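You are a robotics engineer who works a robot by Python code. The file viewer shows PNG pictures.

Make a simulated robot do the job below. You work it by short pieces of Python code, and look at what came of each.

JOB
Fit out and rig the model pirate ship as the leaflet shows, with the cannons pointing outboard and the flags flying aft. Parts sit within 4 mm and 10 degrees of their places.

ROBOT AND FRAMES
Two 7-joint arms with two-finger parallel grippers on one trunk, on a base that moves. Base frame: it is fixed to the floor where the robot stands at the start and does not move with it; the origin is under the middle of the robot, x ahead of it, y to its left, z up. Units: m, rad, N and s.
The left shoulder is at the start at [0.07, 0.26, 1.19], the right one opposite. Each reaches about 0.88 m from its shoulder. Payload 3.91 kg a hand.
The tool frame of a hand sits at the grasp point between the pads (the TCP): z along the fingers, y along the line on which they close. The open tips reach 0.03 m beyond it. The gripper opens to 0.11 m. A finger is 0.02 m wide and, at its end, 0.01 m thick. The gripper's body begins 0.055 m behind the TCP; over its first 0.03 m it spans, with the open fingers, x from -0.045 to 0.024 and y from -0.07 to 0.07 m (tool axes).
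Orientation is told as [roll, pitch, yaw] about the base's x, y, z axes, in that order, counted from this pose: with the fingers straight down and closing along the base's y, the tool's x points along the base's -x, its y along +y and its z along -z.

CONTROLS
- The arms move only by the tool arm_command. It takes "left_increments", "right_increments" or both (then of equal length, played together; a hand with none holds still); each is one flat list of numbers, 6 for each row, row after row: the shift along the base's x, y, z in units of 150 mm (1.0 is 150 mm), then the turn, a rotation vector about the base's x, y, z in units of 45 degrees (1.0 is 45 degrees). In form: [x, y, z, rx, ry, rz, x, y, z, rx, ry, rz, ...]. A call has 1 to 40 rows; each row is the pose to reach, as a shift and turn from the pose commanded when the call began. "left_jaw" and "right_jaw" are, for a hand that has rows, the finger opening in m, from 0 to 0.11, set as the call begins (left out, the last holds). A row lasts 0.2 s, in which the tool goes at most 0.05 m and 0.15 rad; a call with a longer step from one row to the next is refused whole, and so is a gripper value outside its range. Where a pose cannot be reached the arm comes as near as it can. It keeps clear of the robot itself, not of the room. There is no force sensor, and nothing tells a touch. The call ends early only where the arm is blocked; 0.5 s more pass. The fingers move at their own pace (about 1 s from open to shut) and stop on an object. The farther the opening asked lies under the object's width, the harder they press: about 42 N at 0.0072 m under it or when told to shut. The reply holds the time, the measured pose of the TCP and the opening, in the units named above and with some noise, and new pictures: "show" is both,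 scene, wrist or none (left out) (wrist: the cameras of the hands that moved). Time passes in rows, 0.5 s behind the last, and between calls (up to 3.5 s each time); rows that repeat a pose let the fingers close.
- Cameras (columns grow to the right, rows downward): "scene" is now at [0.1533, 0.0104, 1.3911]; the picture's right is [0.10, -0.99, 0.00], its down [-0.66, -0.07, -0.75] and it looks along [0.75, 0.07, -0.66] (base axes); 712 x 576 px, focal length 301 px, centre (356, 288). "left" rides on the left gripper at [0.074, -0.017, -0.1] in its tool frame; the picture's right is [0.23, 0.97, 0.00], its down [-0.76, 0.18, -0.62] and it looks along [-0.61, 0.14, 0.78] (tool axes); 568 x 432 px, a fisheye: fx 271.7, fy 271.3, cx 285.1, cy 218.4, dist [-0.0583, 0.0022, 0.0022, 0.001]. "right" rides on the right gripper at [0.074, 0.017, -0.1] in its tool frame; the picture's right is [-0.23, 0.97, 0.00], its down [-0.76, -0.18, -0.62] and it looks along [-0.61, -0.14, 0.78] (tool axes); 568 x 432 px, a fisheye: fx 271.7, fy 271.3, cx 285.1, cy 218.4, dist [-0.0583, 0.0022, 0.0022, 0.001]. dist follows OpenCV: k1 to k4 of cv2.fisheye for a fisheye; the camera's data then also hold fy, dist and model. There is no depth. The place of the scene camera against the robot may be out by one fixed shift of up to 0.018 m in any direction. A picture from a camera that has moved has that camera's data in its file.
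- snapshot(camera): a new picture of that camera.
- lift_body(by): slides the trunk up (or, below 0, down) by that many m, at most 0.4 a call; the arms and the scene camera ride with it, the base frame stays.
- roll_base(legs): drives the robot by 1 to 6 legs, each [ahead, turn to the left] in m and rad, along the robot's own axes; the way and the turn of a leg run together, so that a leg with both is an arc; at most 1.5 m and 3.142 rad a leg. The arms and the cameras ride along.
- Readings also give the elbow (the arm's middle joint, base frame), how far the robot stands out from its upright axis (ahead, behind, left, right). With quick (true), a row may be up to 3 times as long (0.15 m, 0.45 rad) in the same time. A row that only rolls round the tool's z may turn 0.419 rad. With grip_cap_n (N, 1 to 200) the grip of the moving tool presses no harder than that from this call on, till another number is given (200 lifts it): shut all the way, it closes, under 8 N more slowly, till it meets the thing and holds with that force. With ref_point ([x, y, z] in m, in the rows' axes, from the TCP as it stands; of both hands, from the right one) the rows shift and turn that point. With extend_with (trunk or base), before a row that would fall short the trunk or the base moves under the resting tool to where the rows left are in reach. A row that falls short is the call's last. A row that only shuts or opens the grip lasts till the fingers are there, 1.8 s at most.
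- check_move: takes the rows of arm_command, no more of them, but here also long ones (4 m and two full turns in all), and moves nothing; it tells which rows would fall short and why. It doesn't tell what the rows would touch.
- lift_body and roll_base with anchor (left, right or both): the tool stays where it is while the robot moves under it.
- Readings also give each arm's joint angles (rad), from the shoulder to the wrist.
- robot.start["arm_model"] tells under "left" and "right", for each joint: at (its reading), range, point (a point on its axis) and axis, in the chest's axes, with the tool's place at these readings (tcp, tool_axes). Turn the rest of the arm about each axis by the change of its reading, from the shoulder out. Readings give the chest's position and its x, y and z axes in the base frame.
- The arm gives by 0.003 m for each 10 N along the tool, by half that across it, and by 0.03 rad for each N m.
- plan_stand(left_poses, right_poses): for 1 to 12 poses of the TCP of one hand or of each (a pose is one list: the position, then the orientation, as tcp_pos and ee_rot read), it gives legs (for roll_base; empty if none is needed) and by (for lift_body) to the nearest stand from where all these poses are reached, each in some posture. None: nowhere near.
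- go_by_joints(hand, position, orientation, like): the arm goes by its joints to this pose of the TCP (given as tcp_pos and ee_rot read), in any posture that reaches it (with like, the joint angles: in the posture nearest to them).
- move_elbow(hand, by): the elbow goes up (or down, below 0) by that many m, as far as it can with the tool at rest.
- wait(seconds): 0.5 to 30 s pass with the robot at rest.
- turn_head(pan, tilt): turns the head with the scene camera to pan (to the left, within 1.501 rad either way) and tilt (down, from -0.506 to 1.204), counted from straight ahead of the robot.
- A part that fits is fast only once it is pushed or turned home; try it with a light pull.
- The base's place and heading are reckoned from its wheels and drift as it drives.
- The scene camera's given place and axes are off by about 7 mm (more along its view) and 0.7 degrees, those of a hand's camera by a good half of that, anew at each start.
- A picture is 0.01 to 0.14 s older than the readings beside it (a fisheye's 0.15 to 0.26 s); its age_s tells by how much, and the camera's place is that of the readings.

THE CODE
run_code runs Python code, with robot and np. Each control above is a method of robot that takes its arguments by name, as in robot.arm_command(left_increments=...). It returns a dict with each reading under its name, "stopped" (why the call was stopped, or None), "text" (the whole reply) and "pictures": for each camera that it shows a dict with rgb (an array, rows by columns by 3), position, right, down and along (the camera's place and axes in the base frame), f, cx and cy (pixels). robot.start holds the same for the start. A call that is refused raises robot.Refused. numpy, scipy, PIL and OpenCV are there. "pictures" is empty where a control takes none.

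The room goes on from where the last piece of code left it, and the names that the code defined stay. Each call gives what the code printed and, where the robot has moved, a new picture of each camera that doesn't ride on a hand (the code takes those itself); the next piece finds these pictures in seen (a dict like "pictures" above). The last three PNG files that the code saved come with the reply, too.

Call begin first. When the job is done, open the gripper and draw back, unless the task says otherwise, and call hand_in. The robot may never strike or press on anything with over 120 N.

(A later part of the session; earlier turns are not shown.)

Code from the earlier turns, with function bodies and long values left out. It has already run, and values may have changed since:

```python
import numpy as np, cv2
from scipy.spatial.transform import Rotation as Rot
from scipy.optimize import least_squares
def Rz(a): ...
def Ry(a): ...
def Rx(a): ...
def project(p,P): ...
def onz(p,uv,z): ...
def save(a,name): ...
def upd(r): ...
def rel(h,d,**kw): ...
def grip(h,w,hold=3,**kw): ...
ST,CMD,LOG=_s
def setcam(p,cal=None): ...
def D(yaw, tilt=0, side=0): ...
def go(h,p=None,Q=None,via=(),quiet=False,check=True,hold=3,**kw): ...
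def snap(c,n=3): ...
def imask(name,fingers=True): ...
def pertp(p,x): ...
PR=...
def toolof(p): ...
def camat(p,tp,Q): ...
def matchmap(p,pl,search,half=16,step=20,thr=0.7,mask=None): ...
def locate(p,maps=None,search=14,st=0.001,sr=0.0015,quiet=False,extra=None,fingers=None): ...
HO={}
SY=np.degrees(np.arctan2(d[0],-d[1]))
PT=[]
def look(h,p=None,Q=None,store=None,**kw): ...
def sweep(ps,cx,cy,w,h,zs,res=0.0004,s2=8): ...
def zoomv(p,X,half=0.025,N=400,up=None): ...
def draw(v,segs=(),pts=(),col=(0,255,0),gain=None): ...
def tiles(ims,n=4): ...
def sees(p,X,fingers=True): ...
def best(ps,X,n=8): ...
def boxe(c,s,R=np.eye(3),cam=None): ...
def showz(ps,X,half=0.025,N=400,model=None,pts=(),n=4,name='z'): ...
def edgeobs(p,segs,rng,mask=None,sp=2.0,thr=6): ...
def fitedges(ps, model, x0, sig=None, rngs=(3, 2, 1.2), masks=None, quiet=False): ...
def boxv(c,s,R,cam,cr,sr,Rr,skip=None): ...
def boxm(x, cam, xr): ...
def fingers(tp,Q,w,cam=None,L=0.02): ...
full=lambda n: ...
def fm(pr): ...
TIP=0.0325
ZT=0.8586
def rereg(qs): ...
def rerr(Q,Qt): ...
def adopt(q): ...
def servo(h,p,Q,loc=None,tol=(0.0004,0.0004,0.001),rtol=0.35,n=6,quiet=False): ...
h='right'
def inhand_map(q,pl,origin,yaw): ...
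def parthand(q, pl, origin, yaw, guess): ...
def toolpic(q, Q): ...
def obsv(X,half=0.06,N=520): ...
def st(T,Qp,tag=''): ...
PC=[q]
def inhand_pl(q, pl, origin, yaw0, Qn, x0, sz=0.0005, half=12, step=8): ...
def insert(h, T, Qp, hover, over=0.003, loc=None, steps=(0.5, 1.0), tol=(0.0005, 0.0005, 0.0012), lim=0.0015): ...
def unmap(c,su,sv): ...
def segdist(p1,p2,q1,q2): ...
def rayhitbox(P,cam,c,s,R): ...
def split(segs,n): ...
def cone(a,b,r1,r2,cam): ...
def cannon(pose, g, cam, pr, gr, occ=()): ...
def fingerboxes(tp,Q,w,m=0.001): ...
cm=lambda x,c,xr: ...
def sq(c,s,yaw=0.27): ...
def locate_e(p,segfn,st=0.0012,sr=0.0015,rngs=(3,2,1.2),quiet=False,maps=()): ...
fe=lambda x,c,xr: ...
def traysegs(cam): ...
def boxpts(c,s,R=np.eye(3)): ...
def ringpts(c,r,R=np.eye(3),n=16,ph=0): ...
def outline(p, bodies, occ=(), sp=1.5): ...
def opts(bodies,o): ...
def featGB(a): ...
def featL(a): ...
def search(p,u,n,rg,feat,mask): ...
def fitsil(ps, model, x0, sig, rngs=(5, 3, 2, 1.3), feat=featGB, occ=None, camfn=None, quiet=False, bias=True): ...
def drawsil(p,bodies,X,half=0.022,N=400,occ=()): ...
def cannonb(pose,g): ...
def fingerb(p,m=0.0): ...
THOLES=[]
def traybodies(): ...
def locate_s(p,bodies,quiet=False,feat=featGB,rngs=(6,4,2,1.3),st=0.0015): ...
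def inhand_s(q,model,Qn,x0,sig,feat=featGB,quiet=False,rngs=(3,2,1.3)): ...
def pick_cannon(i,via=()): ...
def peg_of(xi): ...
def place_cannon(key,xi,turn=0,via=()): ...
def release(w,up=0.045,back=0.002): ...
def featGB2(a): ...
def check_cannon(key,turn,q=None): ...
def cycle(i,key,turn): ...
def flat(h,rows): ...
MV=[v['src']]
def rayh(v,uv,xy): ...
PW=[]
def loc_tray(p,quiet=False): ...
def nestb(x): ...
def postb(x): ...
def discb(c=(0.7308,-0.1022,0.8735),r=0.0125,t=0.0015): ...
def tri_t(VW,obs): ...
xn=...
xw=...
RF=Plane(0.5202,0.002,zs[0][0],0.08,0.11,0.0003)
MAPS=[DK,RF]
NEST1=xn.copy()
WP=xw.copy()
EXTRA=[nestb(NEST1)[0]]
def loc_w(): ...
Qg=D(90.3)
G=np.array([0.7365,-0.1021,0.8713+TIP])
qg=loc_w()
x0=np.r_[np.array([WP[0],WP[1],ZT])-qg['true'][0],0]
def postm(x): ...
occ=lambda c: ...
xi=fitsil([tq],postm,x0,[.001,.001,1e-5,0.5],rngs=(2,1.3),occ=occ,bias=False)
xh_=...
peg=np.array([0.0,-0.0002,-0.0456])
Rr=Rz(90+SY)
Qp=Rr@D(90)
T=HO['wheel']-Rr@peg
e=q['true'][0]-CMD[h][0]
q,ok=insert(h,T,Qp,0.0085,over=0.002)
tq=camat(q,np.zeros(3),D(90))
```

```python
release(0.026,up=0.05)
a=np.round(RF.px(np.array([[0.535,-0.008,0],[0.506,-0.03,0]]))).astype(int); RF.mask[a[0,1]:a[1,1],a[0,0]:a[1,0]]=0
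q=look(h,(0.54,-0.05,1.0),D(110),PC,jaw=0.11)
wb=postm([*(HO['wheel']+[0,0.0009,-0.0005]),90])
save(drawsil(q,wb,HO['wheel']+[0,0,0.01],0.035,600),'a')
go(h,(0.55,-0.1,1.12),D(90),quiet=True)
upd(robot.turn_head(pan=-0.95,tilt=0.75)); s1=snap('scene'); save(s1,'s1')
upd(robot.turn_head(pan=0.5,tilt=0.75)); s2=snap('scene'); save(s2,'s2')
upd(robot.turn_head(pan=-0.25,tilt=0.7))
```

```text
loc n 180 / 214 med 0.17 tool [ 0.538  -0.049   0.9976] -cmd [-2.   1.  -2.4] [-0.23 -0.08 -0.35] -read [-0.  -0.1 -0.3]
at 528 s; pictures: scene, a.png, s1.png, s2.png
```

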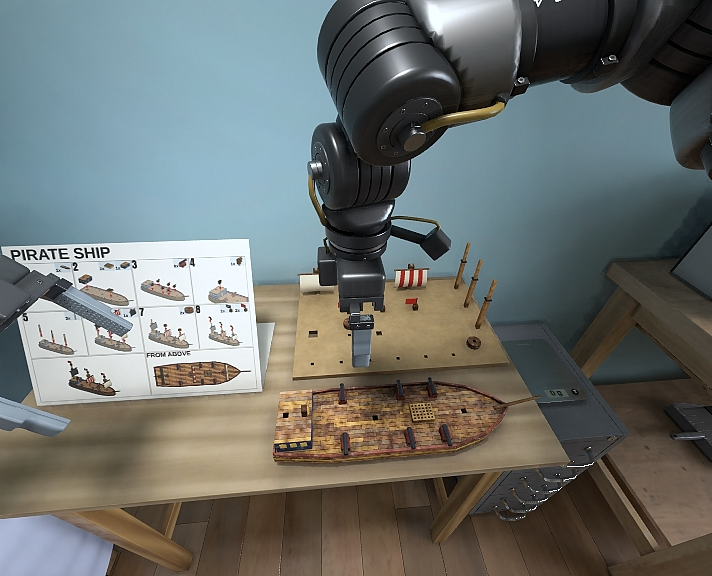

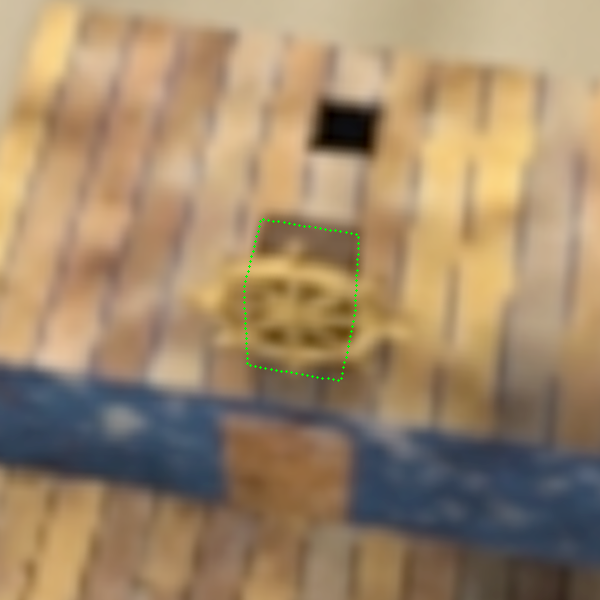

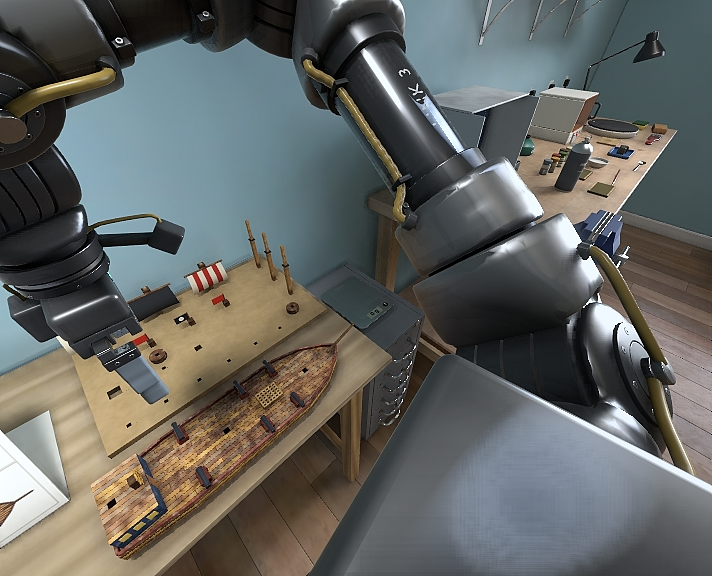

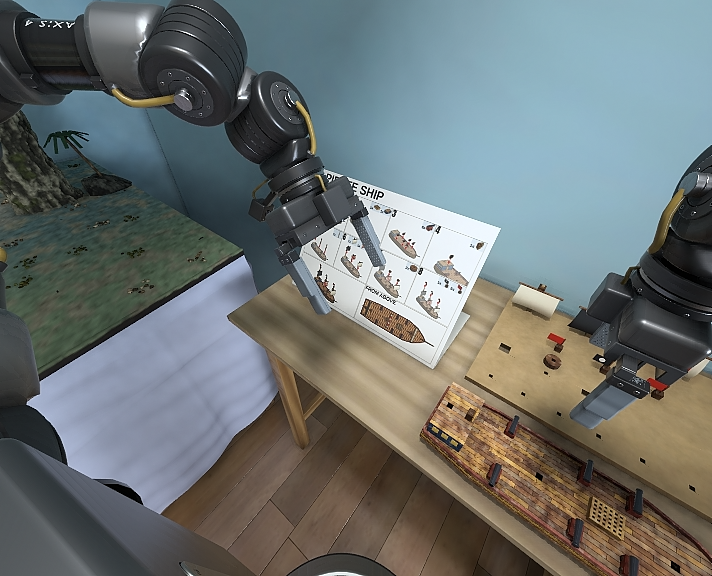

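```python
s=snap('scene'); print('table back edge',onz(s,(272,284),0.847),'tray back left',onz(s,(299,284),ZT),'tray back right',onz(s,(468,280),ZT), 'cabin hole check',onz(s,(313,333),ZT))
PM=[]
for p,Q in [((0.70,-0.33,1.06),D(90)),((0.73,-0.36,1.06),D(270))]:
    go(h,p,Q,via=[((0.68,-0.3,1.08),D(180))] if Q[1,0]>0 else [],quiet=True); PM.append(loc_tray(snap(h,4)))
good=[p for p in PT+PR+PW+PM if p.get('ninl',100)>30]
X=np.array([0.68,-0.385,0.865]); NEST2=fitsil(best(good,X,8),nestb,[0.683,-0.383,ZT,0.87,0.0148],[.005,.005,.0002,.001,.0005],rngs=(8,5,3,2,1.3))
def flagbase(x): return [boxpts((x[0],x[1],(x[2]+x[3])/2),(x[4],x[4],x[3]-x[2]),Rz(0.27))]
X=np.array([0.803,-0.105,0.87]); VF=showz(best(good,X,8),X,0.035,name='a',pts=[X])
X=np.array([0.737,-0.411,0.93]); showz(MV[1:]+PM,X,0.09,N=400,name='b')
```

```text
table back edge [0.9502 0.1214 0.847 ] tray back left [0.9298 0.0405 0.8586] tray back right [ 0.9106 -0.447   0.8586] cabin hole check [ 0.7413 -0.0052  0.8586]
  deck n 92 [ 0.6986 -0.3283  1.0576]
  deck n 97 [ 0.7296 -0.3612  1.0596]
  sil n 409 rms 0.46 [ 0.6876 -0.3817  0.8587  0.8695  0.0149  0.0256] sd [  0.07   0.09   0.13   0.17   0.18 158.52]
at 537 s; pictures: scene, a.png, b.png
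```

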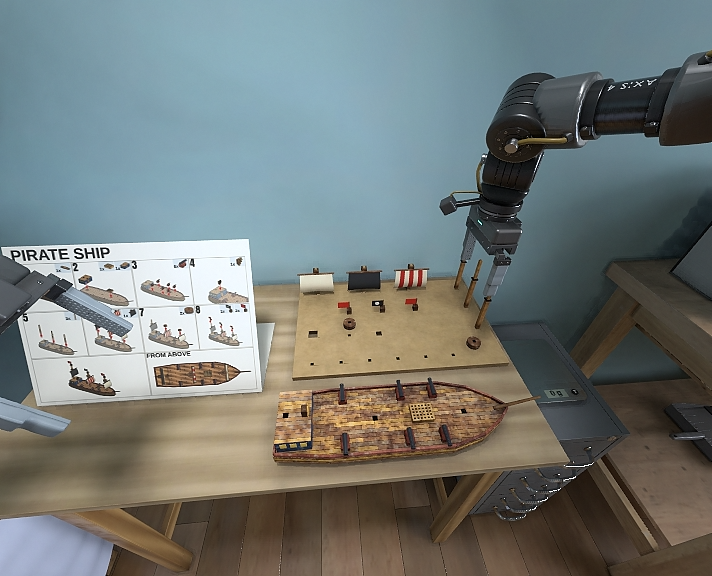

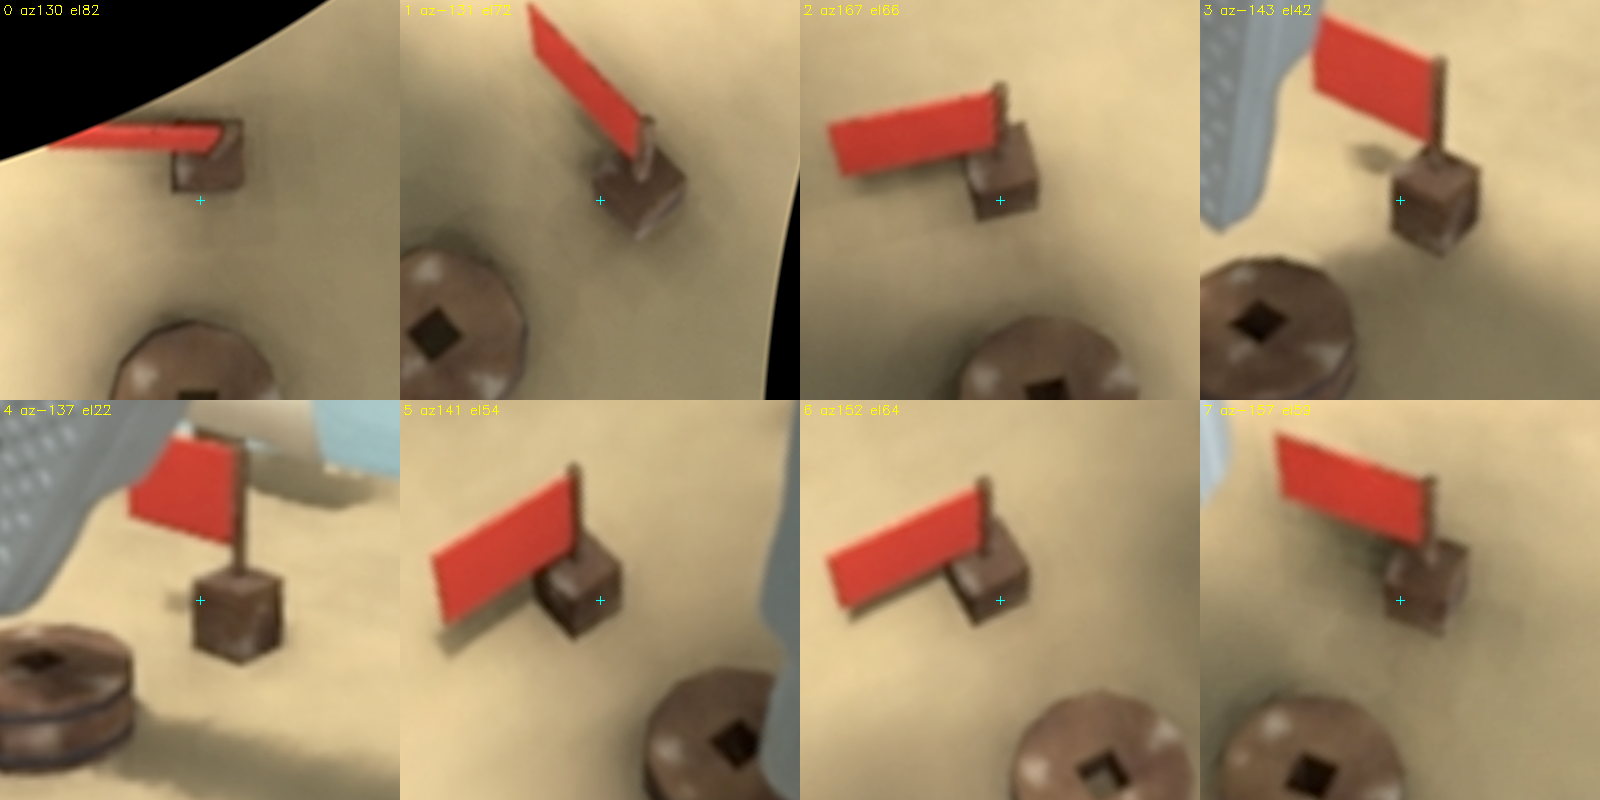

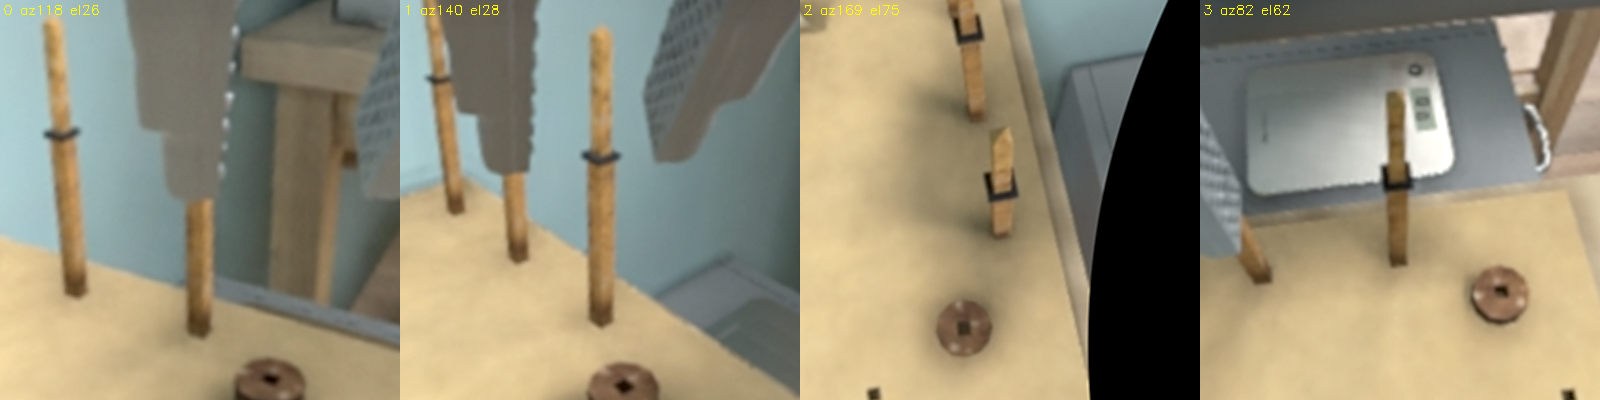

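```python
_search1=search
def search(p,u,n,rg,feat,mask):
    if feat is not None: return _search1(p,u,n,rg,feat,mask)
    a=p['rgb'].astype(np.float32); L=a.mean(-1); F=np.dstack([0.5*L,a[...,0]-a[...,1],a[...,1]-a[...,2]])
    ts=np.arange(-rg-1.5,rg+1.51,0.25); Q=(u[:,None]+ts[None,:,None]*n[:,None]).astype(np.float32); t=np.c_[-n[:,1],n[:,0]][:,None].astype(np.float32)
    v=sum(cv2.remap(F,(Q+k*t)[...,0],(Q+k*t)[...,1],cv2.INTER_CUBIC) for k in(-.7,0,.7))/3
    g=np.linalg.norm(v[:,4:]-v[:,:-4],axis=-1); tt=ts[2:-2]; j=(g*np.exp(-0.5*(tt/(1.5*rg))**2)).argmax(1); gm=g[np.arange(len(g)),j]
    w=np.maximum(g-0.5*gm[:,None],0)*(np.abs(np.arange(len(tt))[None]-j[:,None])<=5); d=(w*tt).sum(1)/np.maximum(w.sum(1),1e-9)
    ui=np.round(u).astype(int); ins=(ui[:,0]>3)&(ui[:,0]<564)&(ui[:,1]>3)&(ui[:,1]<428); ins[ins]=mask[ui[ins,1],ui[ins,0]]>0
    return u+d[:,None]*n,np.clip((gm-2)/8,0,1)*ins
def mastb(x,g,peg=0.0):
    # x: foot x,y,z, yaw, lean about x, lean about y (deg); g: wl, hc, wc, wu, htop
    R=Rx(x[4])@Ry(x[5])@Rz(x[3]); o=np.array(x[:3]); f=lambda z0,z1,w:boxpts(o+R@[0,0,(z0+z1)/2],(w,w,z1-z0),R)
    return [f(-peg,g[1]-0.002,g[0]),f(g[1]-0.002,g[1],g[2]),np.vstack([f(g[1],g[4]-0.002,g[3]),f(g[4]-0.002,g[4],g[3]-0.003)])]
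ps=[MV[0],MV[1],PM[0],PM[1],PT[11]]
def mm(x): return [b for i in range(3) for b in mastb([x[5+4*i],x[6+4*i],ZT,0.27,x[7+4*i],x[8+4*i]],x[:5])]
xm=fitsil(ps,mm,[0.009,0.092,0.013,0.0068,0.147]+[0.7373,-0.411,0,0,0.8123,-0.4107,0,0,0.8875,-0.411,0,0],[.001,.003,.002,.001,.003]+[.002,.002,1,1]*3,rngs=(2.5,2,1.3),feat=None,occ=fingerb,bias=False)
MG=xm[:5]; MS=[np.array([xm[5+4*i],xm[6+4*i],ZT,0.27,xm[7+4*i],xm[8+4*i]]) for i in range(3)]
save(tiles([drawsil(p,mm(xm),(0.78,-0.411,0.93),0.1,520) for p in ps[:4]+[MV[2],ps[4]]],3),'a')
def flagb(x,g):
    R=Rz(x[3]); o=np.array(x[:3])
    return [boxpts(o+[0,0,g[1]/2],(g[0],g[0],g[1]),R),boxpts(o+[0,0,(g[1]+g[2])/2],(0.002,0.002,g[2]-g[1]),R),boxpts(o+R@[0,g[3]/2,(g[4]+g[2]-0.001)/2],(0.0008,g[3],g[2]-0.001-g[4]),R)]
X=np.array([0.806,-0.106,0.87]); ps=best(good,X,8)
xf=fitsil(ps,lambda x:flagb(x[:4],x[4:]),[0.807,-0.107,ZT,0.27,0.0115,0.012,0.035,0.028,0.018],[.003,.003,.0002,2,.002,.002,.004,.004,.004],rngs=(5,3,2,1.3),bias=False)
FG=xf[4:]; FL_=[xf[:4]]
for v0 in (-0.187,-0.267):
    X=np.array([0.807,v0,0.87]); FL_.append(fitsil(best(good,X,8),lambda x:flagb(x,FG),[xf[0],v0,ZT,0.27],[.004,.004,.0002,2],rngs=(6,4,2,1.3),bias=False))
save(tiles([drawsil(p,flagb(f,FG),f[:3]+[0,0.005,0.015],0.03) for f in FL_ for p in best(good,f[:3],4)]),'b')
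```

```text
sil n 1296 rms 0.53 [ 0.0088  0.0919  0.0123  0.0061  0.1461  0.7381 -0.4119 -0.0055  0.185   0.8129 -0.4113 -0.0889  0.0406  0.8877 -0.4104  0.1061  0.1544  0.    ] sd [ 0.03  0.14  0.1   0.04  0.16  0.08  0.07 48.16 46.79  0.12  0.1  63.91 80.85  0.16  0.12 65.44 94.91  0.1 ]
  sil n 753 rms 0.60 [ 0.8112 -0.1065  0.8586  0.6344  0.0117  0.0132  0.0371  0.0276  0.0193 -0.    ] sd [  0.04   0.03   0.09 145.92   0.06   0.14   0.11   0.07   0.11   0.1 ]
  sil n 778 rms 0.57 [ 0.8117 -0.1913  0.8586  0.3536  0.    ] sd [  0.05   0.02   0.04 148.64   0.1 ]
  sil n 617 rms 0.57 [ 0.8126 -0.2761  0.8584 -0.1422 -0.    ] sd [  0.06   0.04   0.06 216.15   0.1 ]
at 537 s; pictures: a.png, b.png
```

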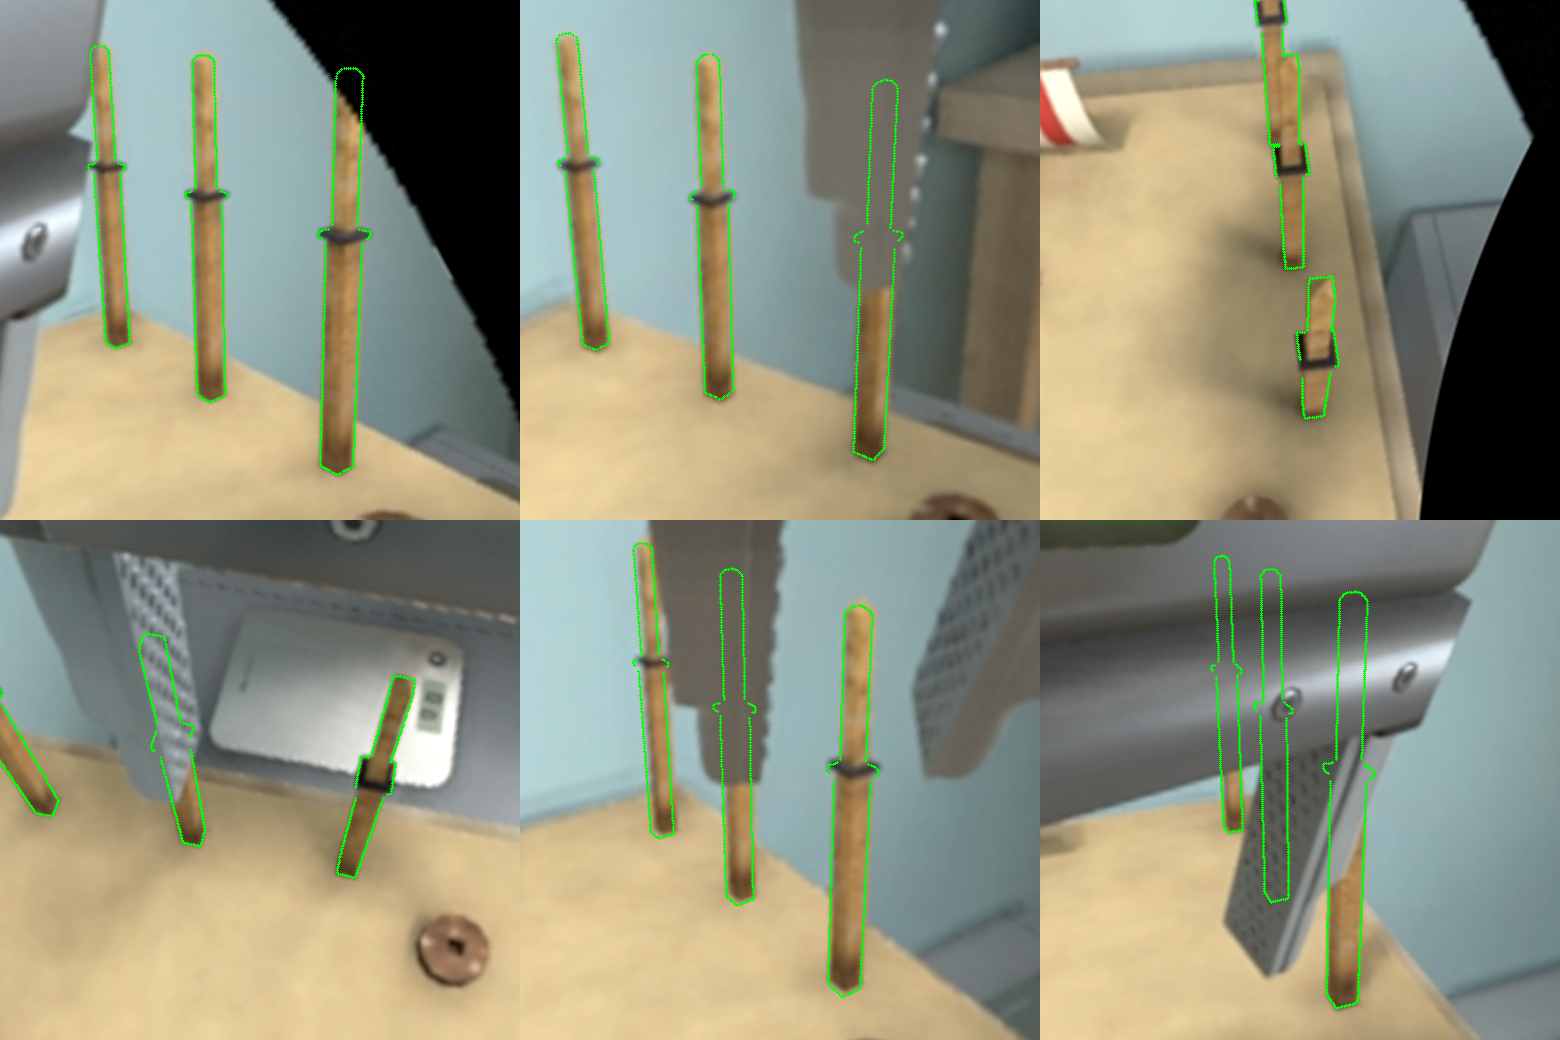

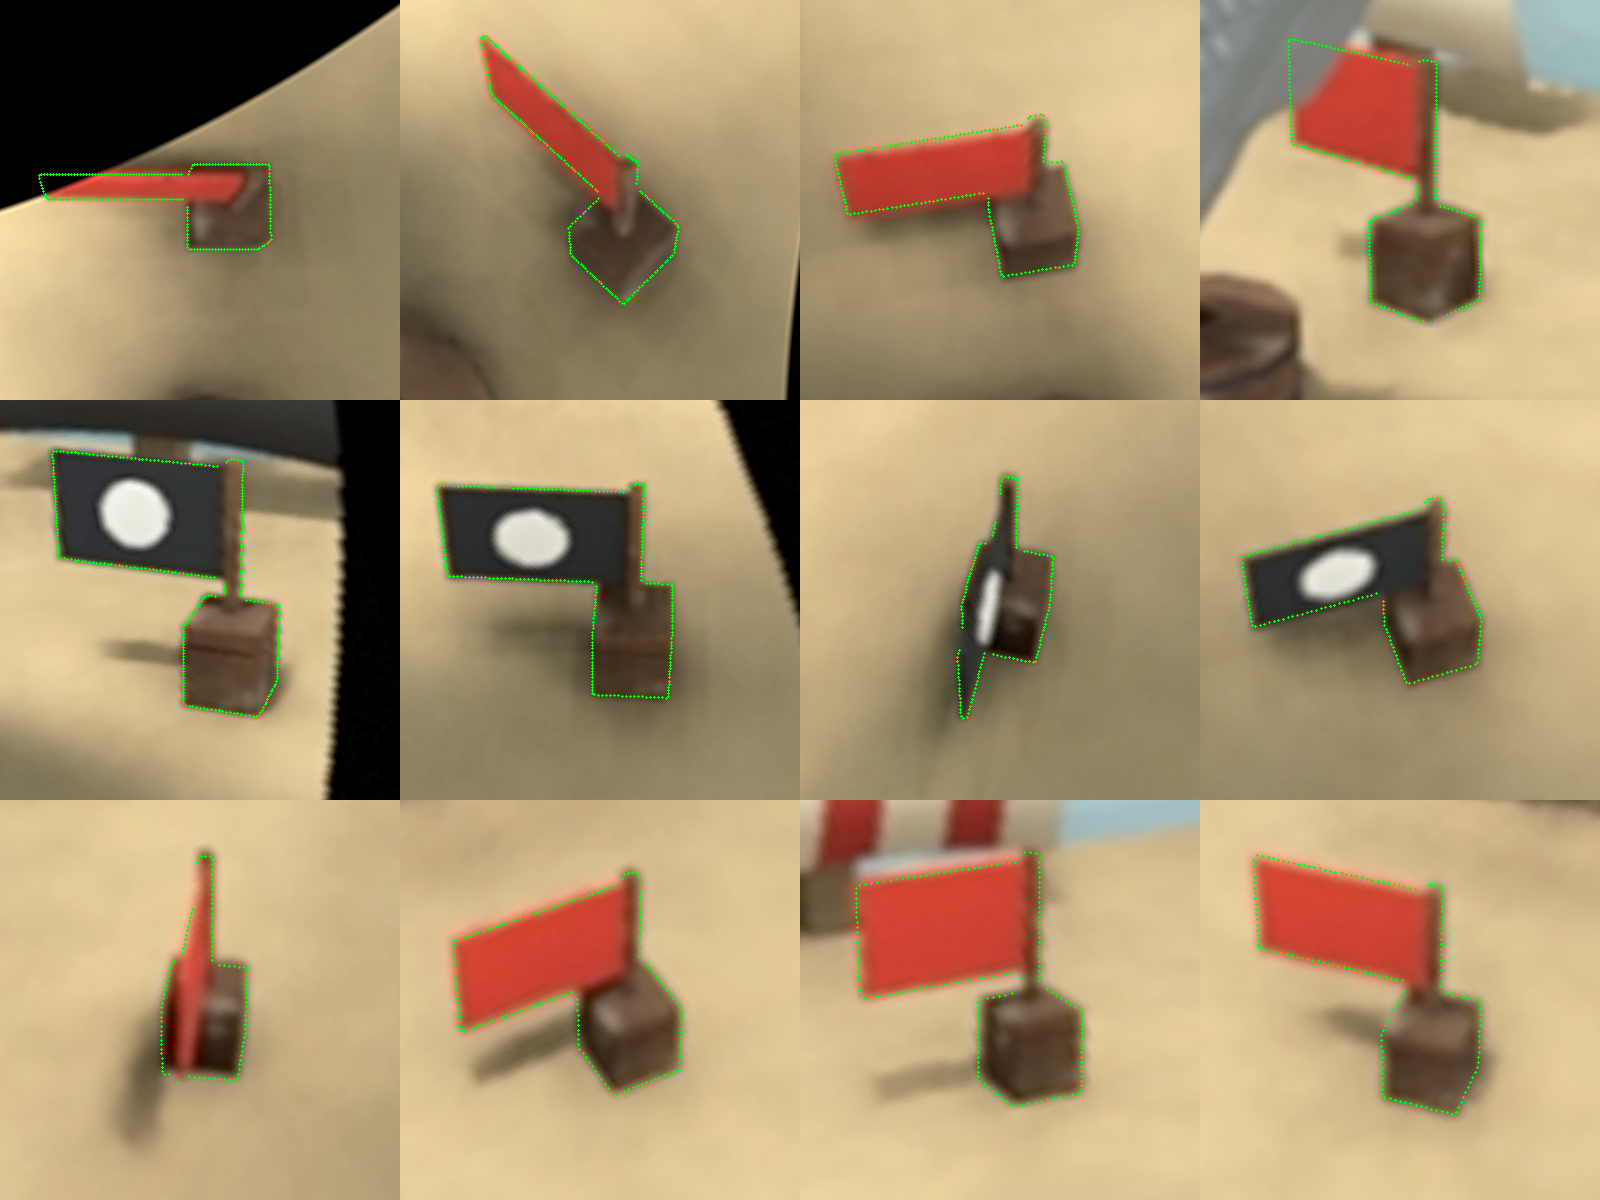

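```python
LM={'nest1':nestb(NEST1),'nest2':nestb(NEST2)}
for i in range(3): LM['flag%d'%i]=flagb(FL_[i],FG)
def lm(): return traybodies()+[b for v in LM.values() for b in v]
def locate_c(p,bodies=None,feat=featGB,maps=None,st=0.0015,quiet=True,rngs=(5,3,2,1.3),far=0.36):
    # outlines of known things and the deck's texture together
    p0=setcam(dict(p)); bodies=lm() if bodies is None else bodies; maps=MAPS if maps is None else maps
    bodies=[b for b in bodies if np.linalg.norm(b.mean(0)-p0['position'])<far and (b.mean(0)-p0['position'])@p0['along']>0.02]
    x=np.zeros(7); mask=imask(p['name'],False); sig=np.array([0.0012]*3+[st]*3+[0.3]); m=np.zeros((0,5))
    for it,rg in enumerate(rngs):
        c=pertp(p0,x); o=outline(c,bodies,fingerb(c,0.001)) if bodies else np.zeros((0,7))
        if len(o):
            P=opts(bodies,o); u,w=search(c,project(c,P),o[:,4:6],rg,feat,mask); k=w>0; o,P,u,w=o[k],P[k],u[k],w[k]*o[k,6]
        else: P=np.zeros((0,3)); u=np.zeros((0,2)); w=np.zeros(0)
        if it in(0,len(rngs)-1): m=np.vstack([np.zeros((0,5))]+[matchmap(c,pl,14 if it==0 else 4,mask=mask) for pl in maps])
        def f(x):
            c=pertp(p0,x); e=(((project(c,P)-u)*o[:,4:6]).sum(1)+x[6])/(0.3*rg); e2=((project(c,m[:,:3])-m[:,3:])/(0.2*rg)).ravel()
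            return np.r_[np.sign(e)*np.sqrt(np.log1p(e*e)*w),np.sign(e2)*np.sqrt(np.log1p(e2*e2)),x/sig]
        s=least_squares(f,x,x_scale=[1e-3]*6+[1]); x=s.x
    q=pertp(p0,x); q['ninl']=len(o)+len(m); q['true']=toolof(q); q['rms']=np.sqrt(np.mean(s.fun**2))
    if not quiet: tp,Q=q['true']; print('  locc n',len(o),len(m),'rms %.2f'%q['rms'],'tool',tp,'-cmd',np.round((tp-p['cmd'][0])*1e3,1),'-read',np.round(x[3:6]*1e3,1),np.round(np.degrees(x[:3]),2))
    return q
def corr(q,p,Q):
    # command that should put the true tool at p,Q
    return np.array(p)-(q['true'][0]-CMD[h][0]),Rot.from_rotvec(-np.radians(rerr(q['true'][1],CMD[h][1]))).as_matrix()@Q
def over_mast(i,via=()):
    Qg=D(90.3); G=np.array([MS[i][0],MS[i][1],ZT+MG[1]+0.003+TIP])
    go(h,G+[0,0,0.075],Qg,via=via,jaw=0.032); q=locate_c(snap(h,3),quiet=False)
    go(h,*corr(q,G+[0,0,0.004],Qg),step=0.012,quiet=True); q=locate_c(snap(h,3),quiet=False)
    return q,G,Qg
q,G,Qg=over_mast(0,via=[((0.68,-0.33,1.08),D(180)),((0.70,-0.38,1.08),D(90.3))])
save(q,'right'); save(drawsil(q,mastb(MS[0],MG),MS[0][:3]+[0,0,0.07],0.05,700),'a')
```

```text
right -> [ 0.7381 -0.4119  1.061 ] err [ 0.5  1.3 -1.4] [ 0.06  0.06 -0.15] w 0.032 q [ 2.18  0.71 -2.33  1.39 -1.32  0.5   0.74]
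  locc n 64 43 rms 0.45 tool [ 0.7379 -0.4097  1.0584] -cmd [-0.1  2.2 -2.6] -read [0.1 0.3 0.2] [ 0.02 -0.03  0.05]
  locc n 94 23 rms 0.47 tool [ 0.7376 -0.4126  0.9896] -cmd [-0.6  1.5 -3. ] -read [ 1.   0.9 -0.1] [ 0.02 -0.01 -0.05]
at 546 s; pictures: scene, right.png, a.png
```

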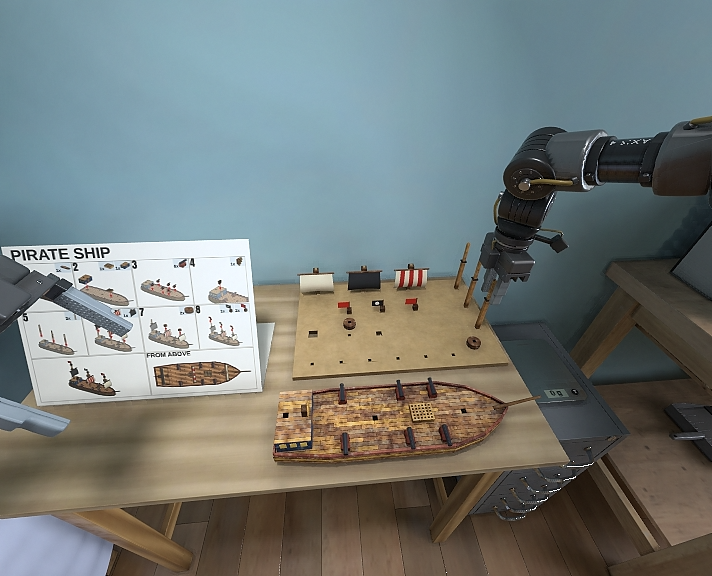

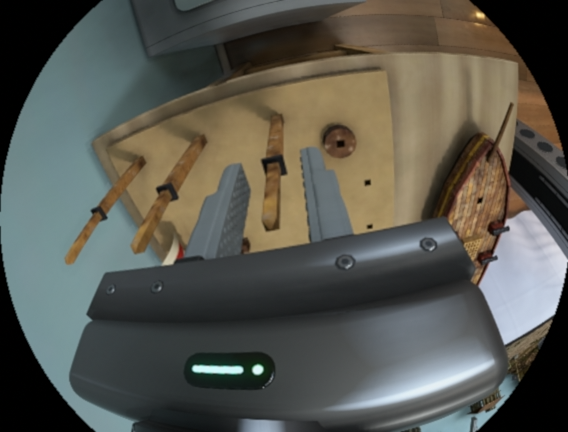

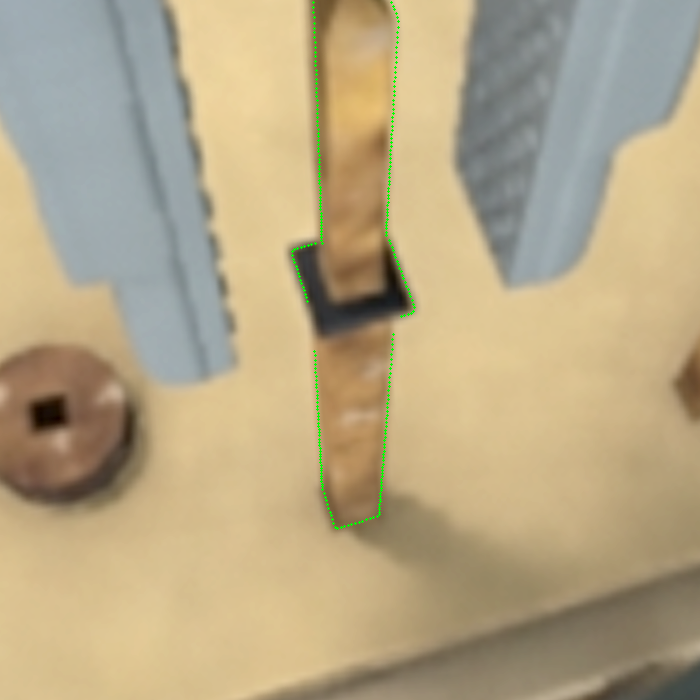

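```python
for i in range(3): LM['mast%d'%i]=mastb(MS[i],MG)
def mast_inhand(q,x0,peg,quiet=False):
    tq=camat(q,np.zeros(3),D(90))
    x=fitsil([tq],lambda x:mastb(x,MG,peg),x0,[.001,.001,1e-5,1,0.5,0.5],rngs=(2.5,2,1.3),feat=None,occ=fingerb,bias=False,quiet=quiet)
    return x,drawsil(tq,mastb(x,MG,peg),x[:3]+[0,0,0.05],0.03,600)
def grab_mast(i,G,Qg):
    loc=lambda:locate_c(snap(h,3),feat=None,rngs=(3,2,1.3))
    q=servo(h,G,Qg,loc=loc,tol=(0.0005,0.0008,0.001),rtol=0.4)
    grip(h,0.0,hold=8,grip_cap_n=15); qg=loc(); del LM['mast%d'%i]
    tp,Q=qg['true']; Rr=D(90)@Q.T; x0=np.r_[Rr@(MS[i][:3]-tp),0,np.degrees(Rot.from_matrix(Rr).as_rotvec()[:2])+MS[i][4:]]; print('at grasp',x0*[1e3,1e3,1e3,1,1,1])
    x1,A=mast_inhand(qg,x0,0)
    rel(h,(0,0,0.014),step=0.002,hold=0,quiet=True); rel(h,(0,0,0.026),step=0.008,hold=3,quiet=True)
    q=locate_c(snap(h,4),feat=None); return x1,A,q
x1,A,q=grab_mast(0,G,Qg)
tq=camat(q,np.zeros(3),D(90))
save(np.hstack([A,drawsil(tq,mastb(x1,MG,0),x1[:3]+[0,0,0.05],0.03,600)]),'a'); save(q,'right')
s=snap('scene'); save(cv2.resize(s['rgb'][230:360,430:540],None,fx=6,fy=6,interpolation=cv2.INTER_CUBIC),'b')
```

```text
servo 0 n 661 [-0.17 -0.54  3.42] [ 0.11  0.05 -0.03]
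  servo 1 n 660 [ 0.17  0.29 -0.28] [-0.41  0.08 -0.  ]
  servo 2 n 668 [ 0.17 -0.38 -0.21] [ 0.12  0.03 -0.03]
right at [ 0.7396 -0.4145  0.9885] err mm [ 1.3 -0.7 -0.9] rot deg [ 0.    0.11 -0.25] w 0.0057 t 551.3
at grasp [  -0.2836   -0.2139 -127.7453    0.       -0.124     0.2515]
  sil n 60 rms 0.55 [-0.0008 -0.0009 -0.1277  0.4465 -0.0623  0.5112  0.    ] sd [  0.12   0.26   0.01 816.83 438.4  215.14   0.1 ]
at 555 s; pictures: scene, a.png, right.png, b.png
```

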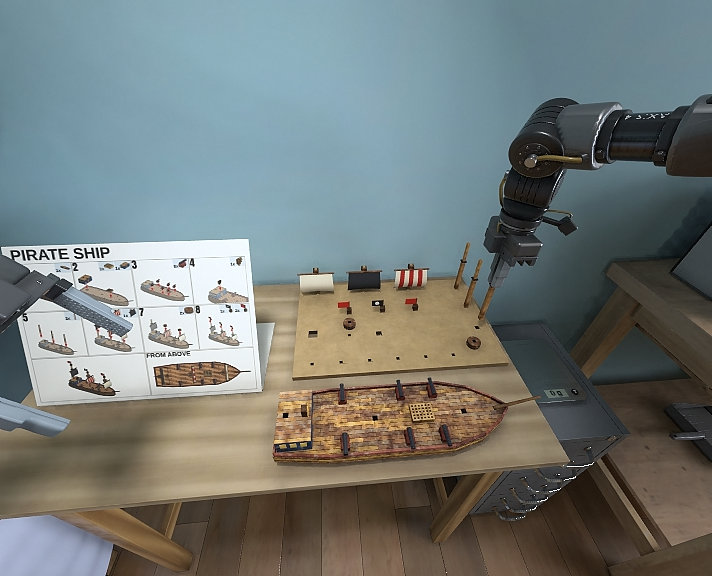

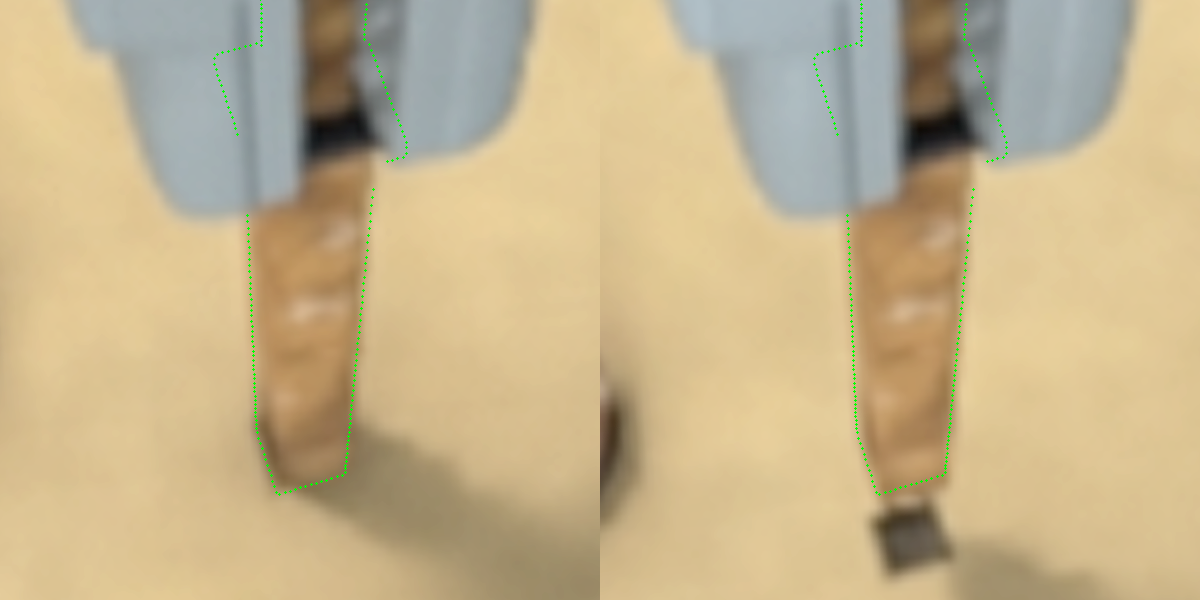

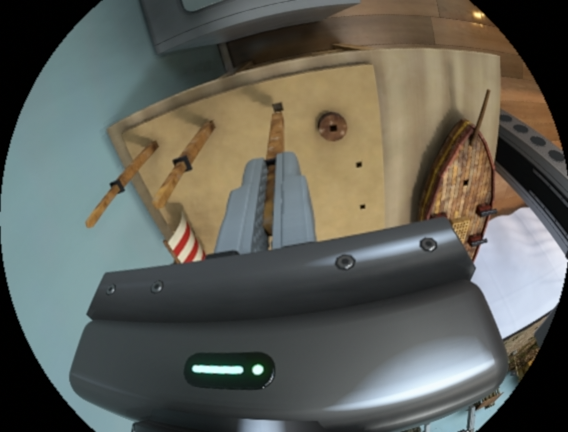

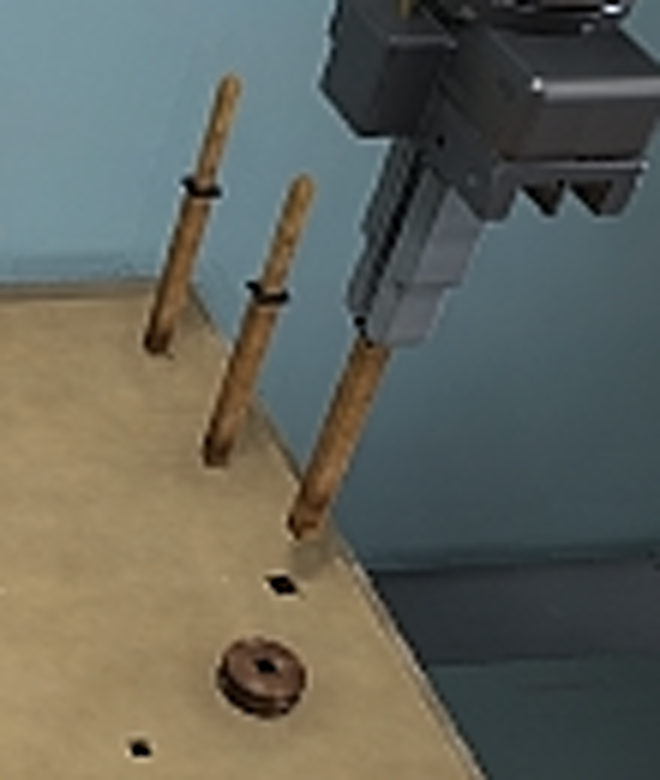

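```python
def fithole(q,xy,s,z=ZT):
    x=fitsil([q],lambda x:[boxpts((x[0],x[1],z),(x[2],x[2],1e-5),Rz(0.27))],[xy[0],xy[1],s],[.002,.002,.001],rngs=(3,2,1.3),bias=False,occ=fingerb); return np.array([x[0],x[1],z]),x[2]
rel(h,(0,0,0.03),quiet=True); q=locate_c(snap(h,4),feat=None,quiet=False)
hole,s_=fithole(q,MS[0][:2],0.009); print(hole-MS[0][:3]); THOLES.append((tuple(hole),0.009))
x2,A=mast_inhand(q,x1,0.0)
foot=np.array([-0.0005,-0.0005,-0.1277]); Qp=D(90+SY); T=HO['mizzen']-foot
go(h,T+[0,0,0.03],Qp,via=[((0.68,-0.3,1.09),None),((0.6,-0.02,1.1),None)])
go('left',(0.49,0.115,0.965),D(-90,62),via=[((0.48,0.2,1.08),D(-90,35))])
q=locate(snap(h,4),st=0.002); l=snap('left',4)
tp,Q=q['true']; ft=tp+Q@D(90).T@foot
v=zoomv(l,(0.5205,0.0154,0.935),0.04,800); save(draw(v,pts=[ft,ft-[0,0,0.01],HO['mizzen']]),'a'); save(q,'right')
```

```text
locc n 314 43 rms 0.51 tool [ 0.7375 -0.4104  1.058 ] -cmd [-0.7  3.4 -1.3] -read [ 0.   1.4 -0.2] [-0.02 -0.13  0.07]
  sil n 21 rms 0.23 [ 0.7381 -0.4117  0.0093  0.    ] sd [0.15 0.15 0.21 0.1 ]
[0.0001 0.0003 0.    ]
  sil n 60 rms 0.43 [-0.0008 -0.0025 -0.1277 -0.5326 -0.4027  0.0883 -0.    ] sd [  0.09   0.16   0.01 712.31 434.41 189.51   0.1 ]
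right -> [0.521  0.0159 1.0721] err [-0.2 -0.4 -3.1] [-0.06 -0.17 -0.17] w 0.0057 q [ 2.12 -0.02 -1.78  1.83 -1.21  0.47  2.04]
left -> [0.49  0.115 0.965] err [ 0.6 -1.  -2.3] [-0.05 -0.03 -0.05] w 0.1102 q [ 1.62  0.87 -2.08  2.09 -0.21  0.39  1.1 ]
  loc n 119 / 133 med 0.18 tool [0.5172 0.0143 1.0677] -cmd [-3.7 -1.7 -4.4] [ 0.32 -0.19 -0.06] -read [-2.4 -3.7 -0.7]
at 562 s; pictures: scene, a.png, right.png
```

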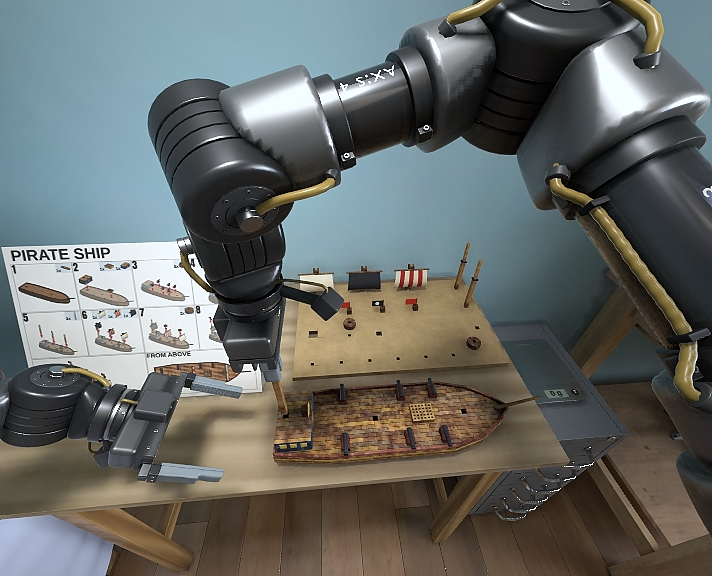

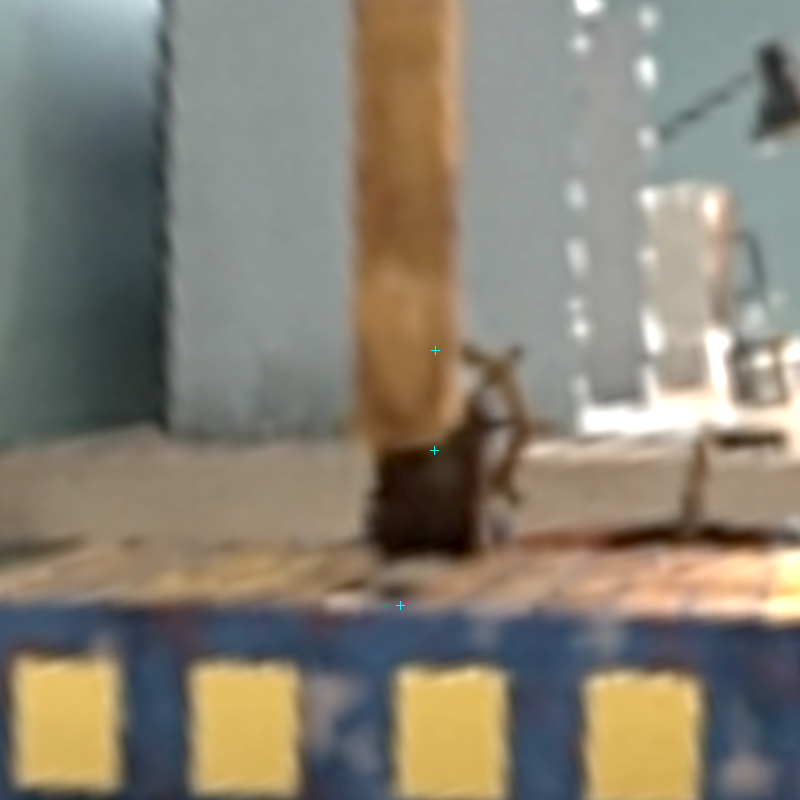

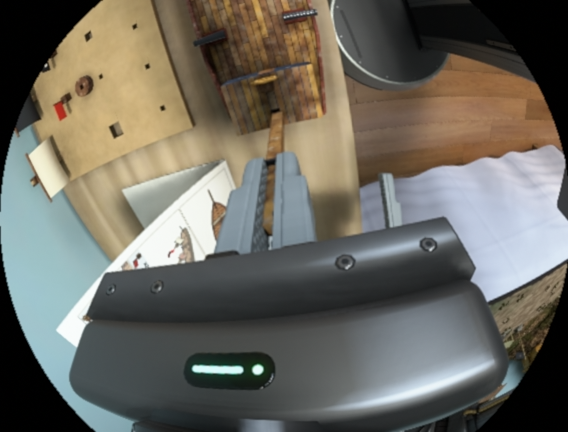

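```python
go(h,*corr(q,T+[0,0,0.016],Qp),step=0.008,quiet=True)
q=locate(snap(h,4),st=0.002); l=snap('left',6); tp,Q=q['true']
def mast_w(q,xin,peg):
    tp,Q=q['true']; Rr=Q@D(90).T; return [tp+b@Rr.T for b in mastb(xin,MG,peg)]
xin=np.r_[foot,0,0,0.15]; B=mast_w(q,xin,0.0105)
hb=[boxpts(HO['mizzen'],(0.0088,0.0088,1e-5))]
v=zoomv(q,HO['mizzen'],0.025,700); A=draw(v,sq(HO['mizzen'],0.0088)); o=outline(q,B,sp=0.8)
for u in project(v,opts(B,o)): cv2.circle(A,(int(round(u[0])),int(round(u[1]))),1,(0,255,255),-1)
# the left camera located by the cabin's edges
cab=lambda c:boxe((0.5203,0.0016,0.898),(0.088,0.056,0.0314),Rz(0.3),c)
v2=zoomv(l,HO['mizzen']+[0,0,0.005],0.055,700); A2=draw(v2,cab(l['position'])+sq(HO['mizzen'],0.0088)); o=outline(l,B,sp=0.8)
for u in project(v2,opts(B,o)): cv2.circle(A2,(int(round(u[0])),int(round(u[1]))),1,(0,255,255),-1)
save(np.hstack([A,A2]),'a'); print((tp+Q@D(90).T@foot-HO['mizzen'])*1e3)
```

```text
loc n 113 / 129 med 0.17 tool [0.5219 0.0153 1.0593] -cmd [-2.8 -2.3 -3.2] [ 0.27 -0.21 -0.08] -read [-1.5 -3.9 -1.9]
[ 0.9849 -0.7707 17.219 ]
at 564 s; pictures: scene, a.png
```

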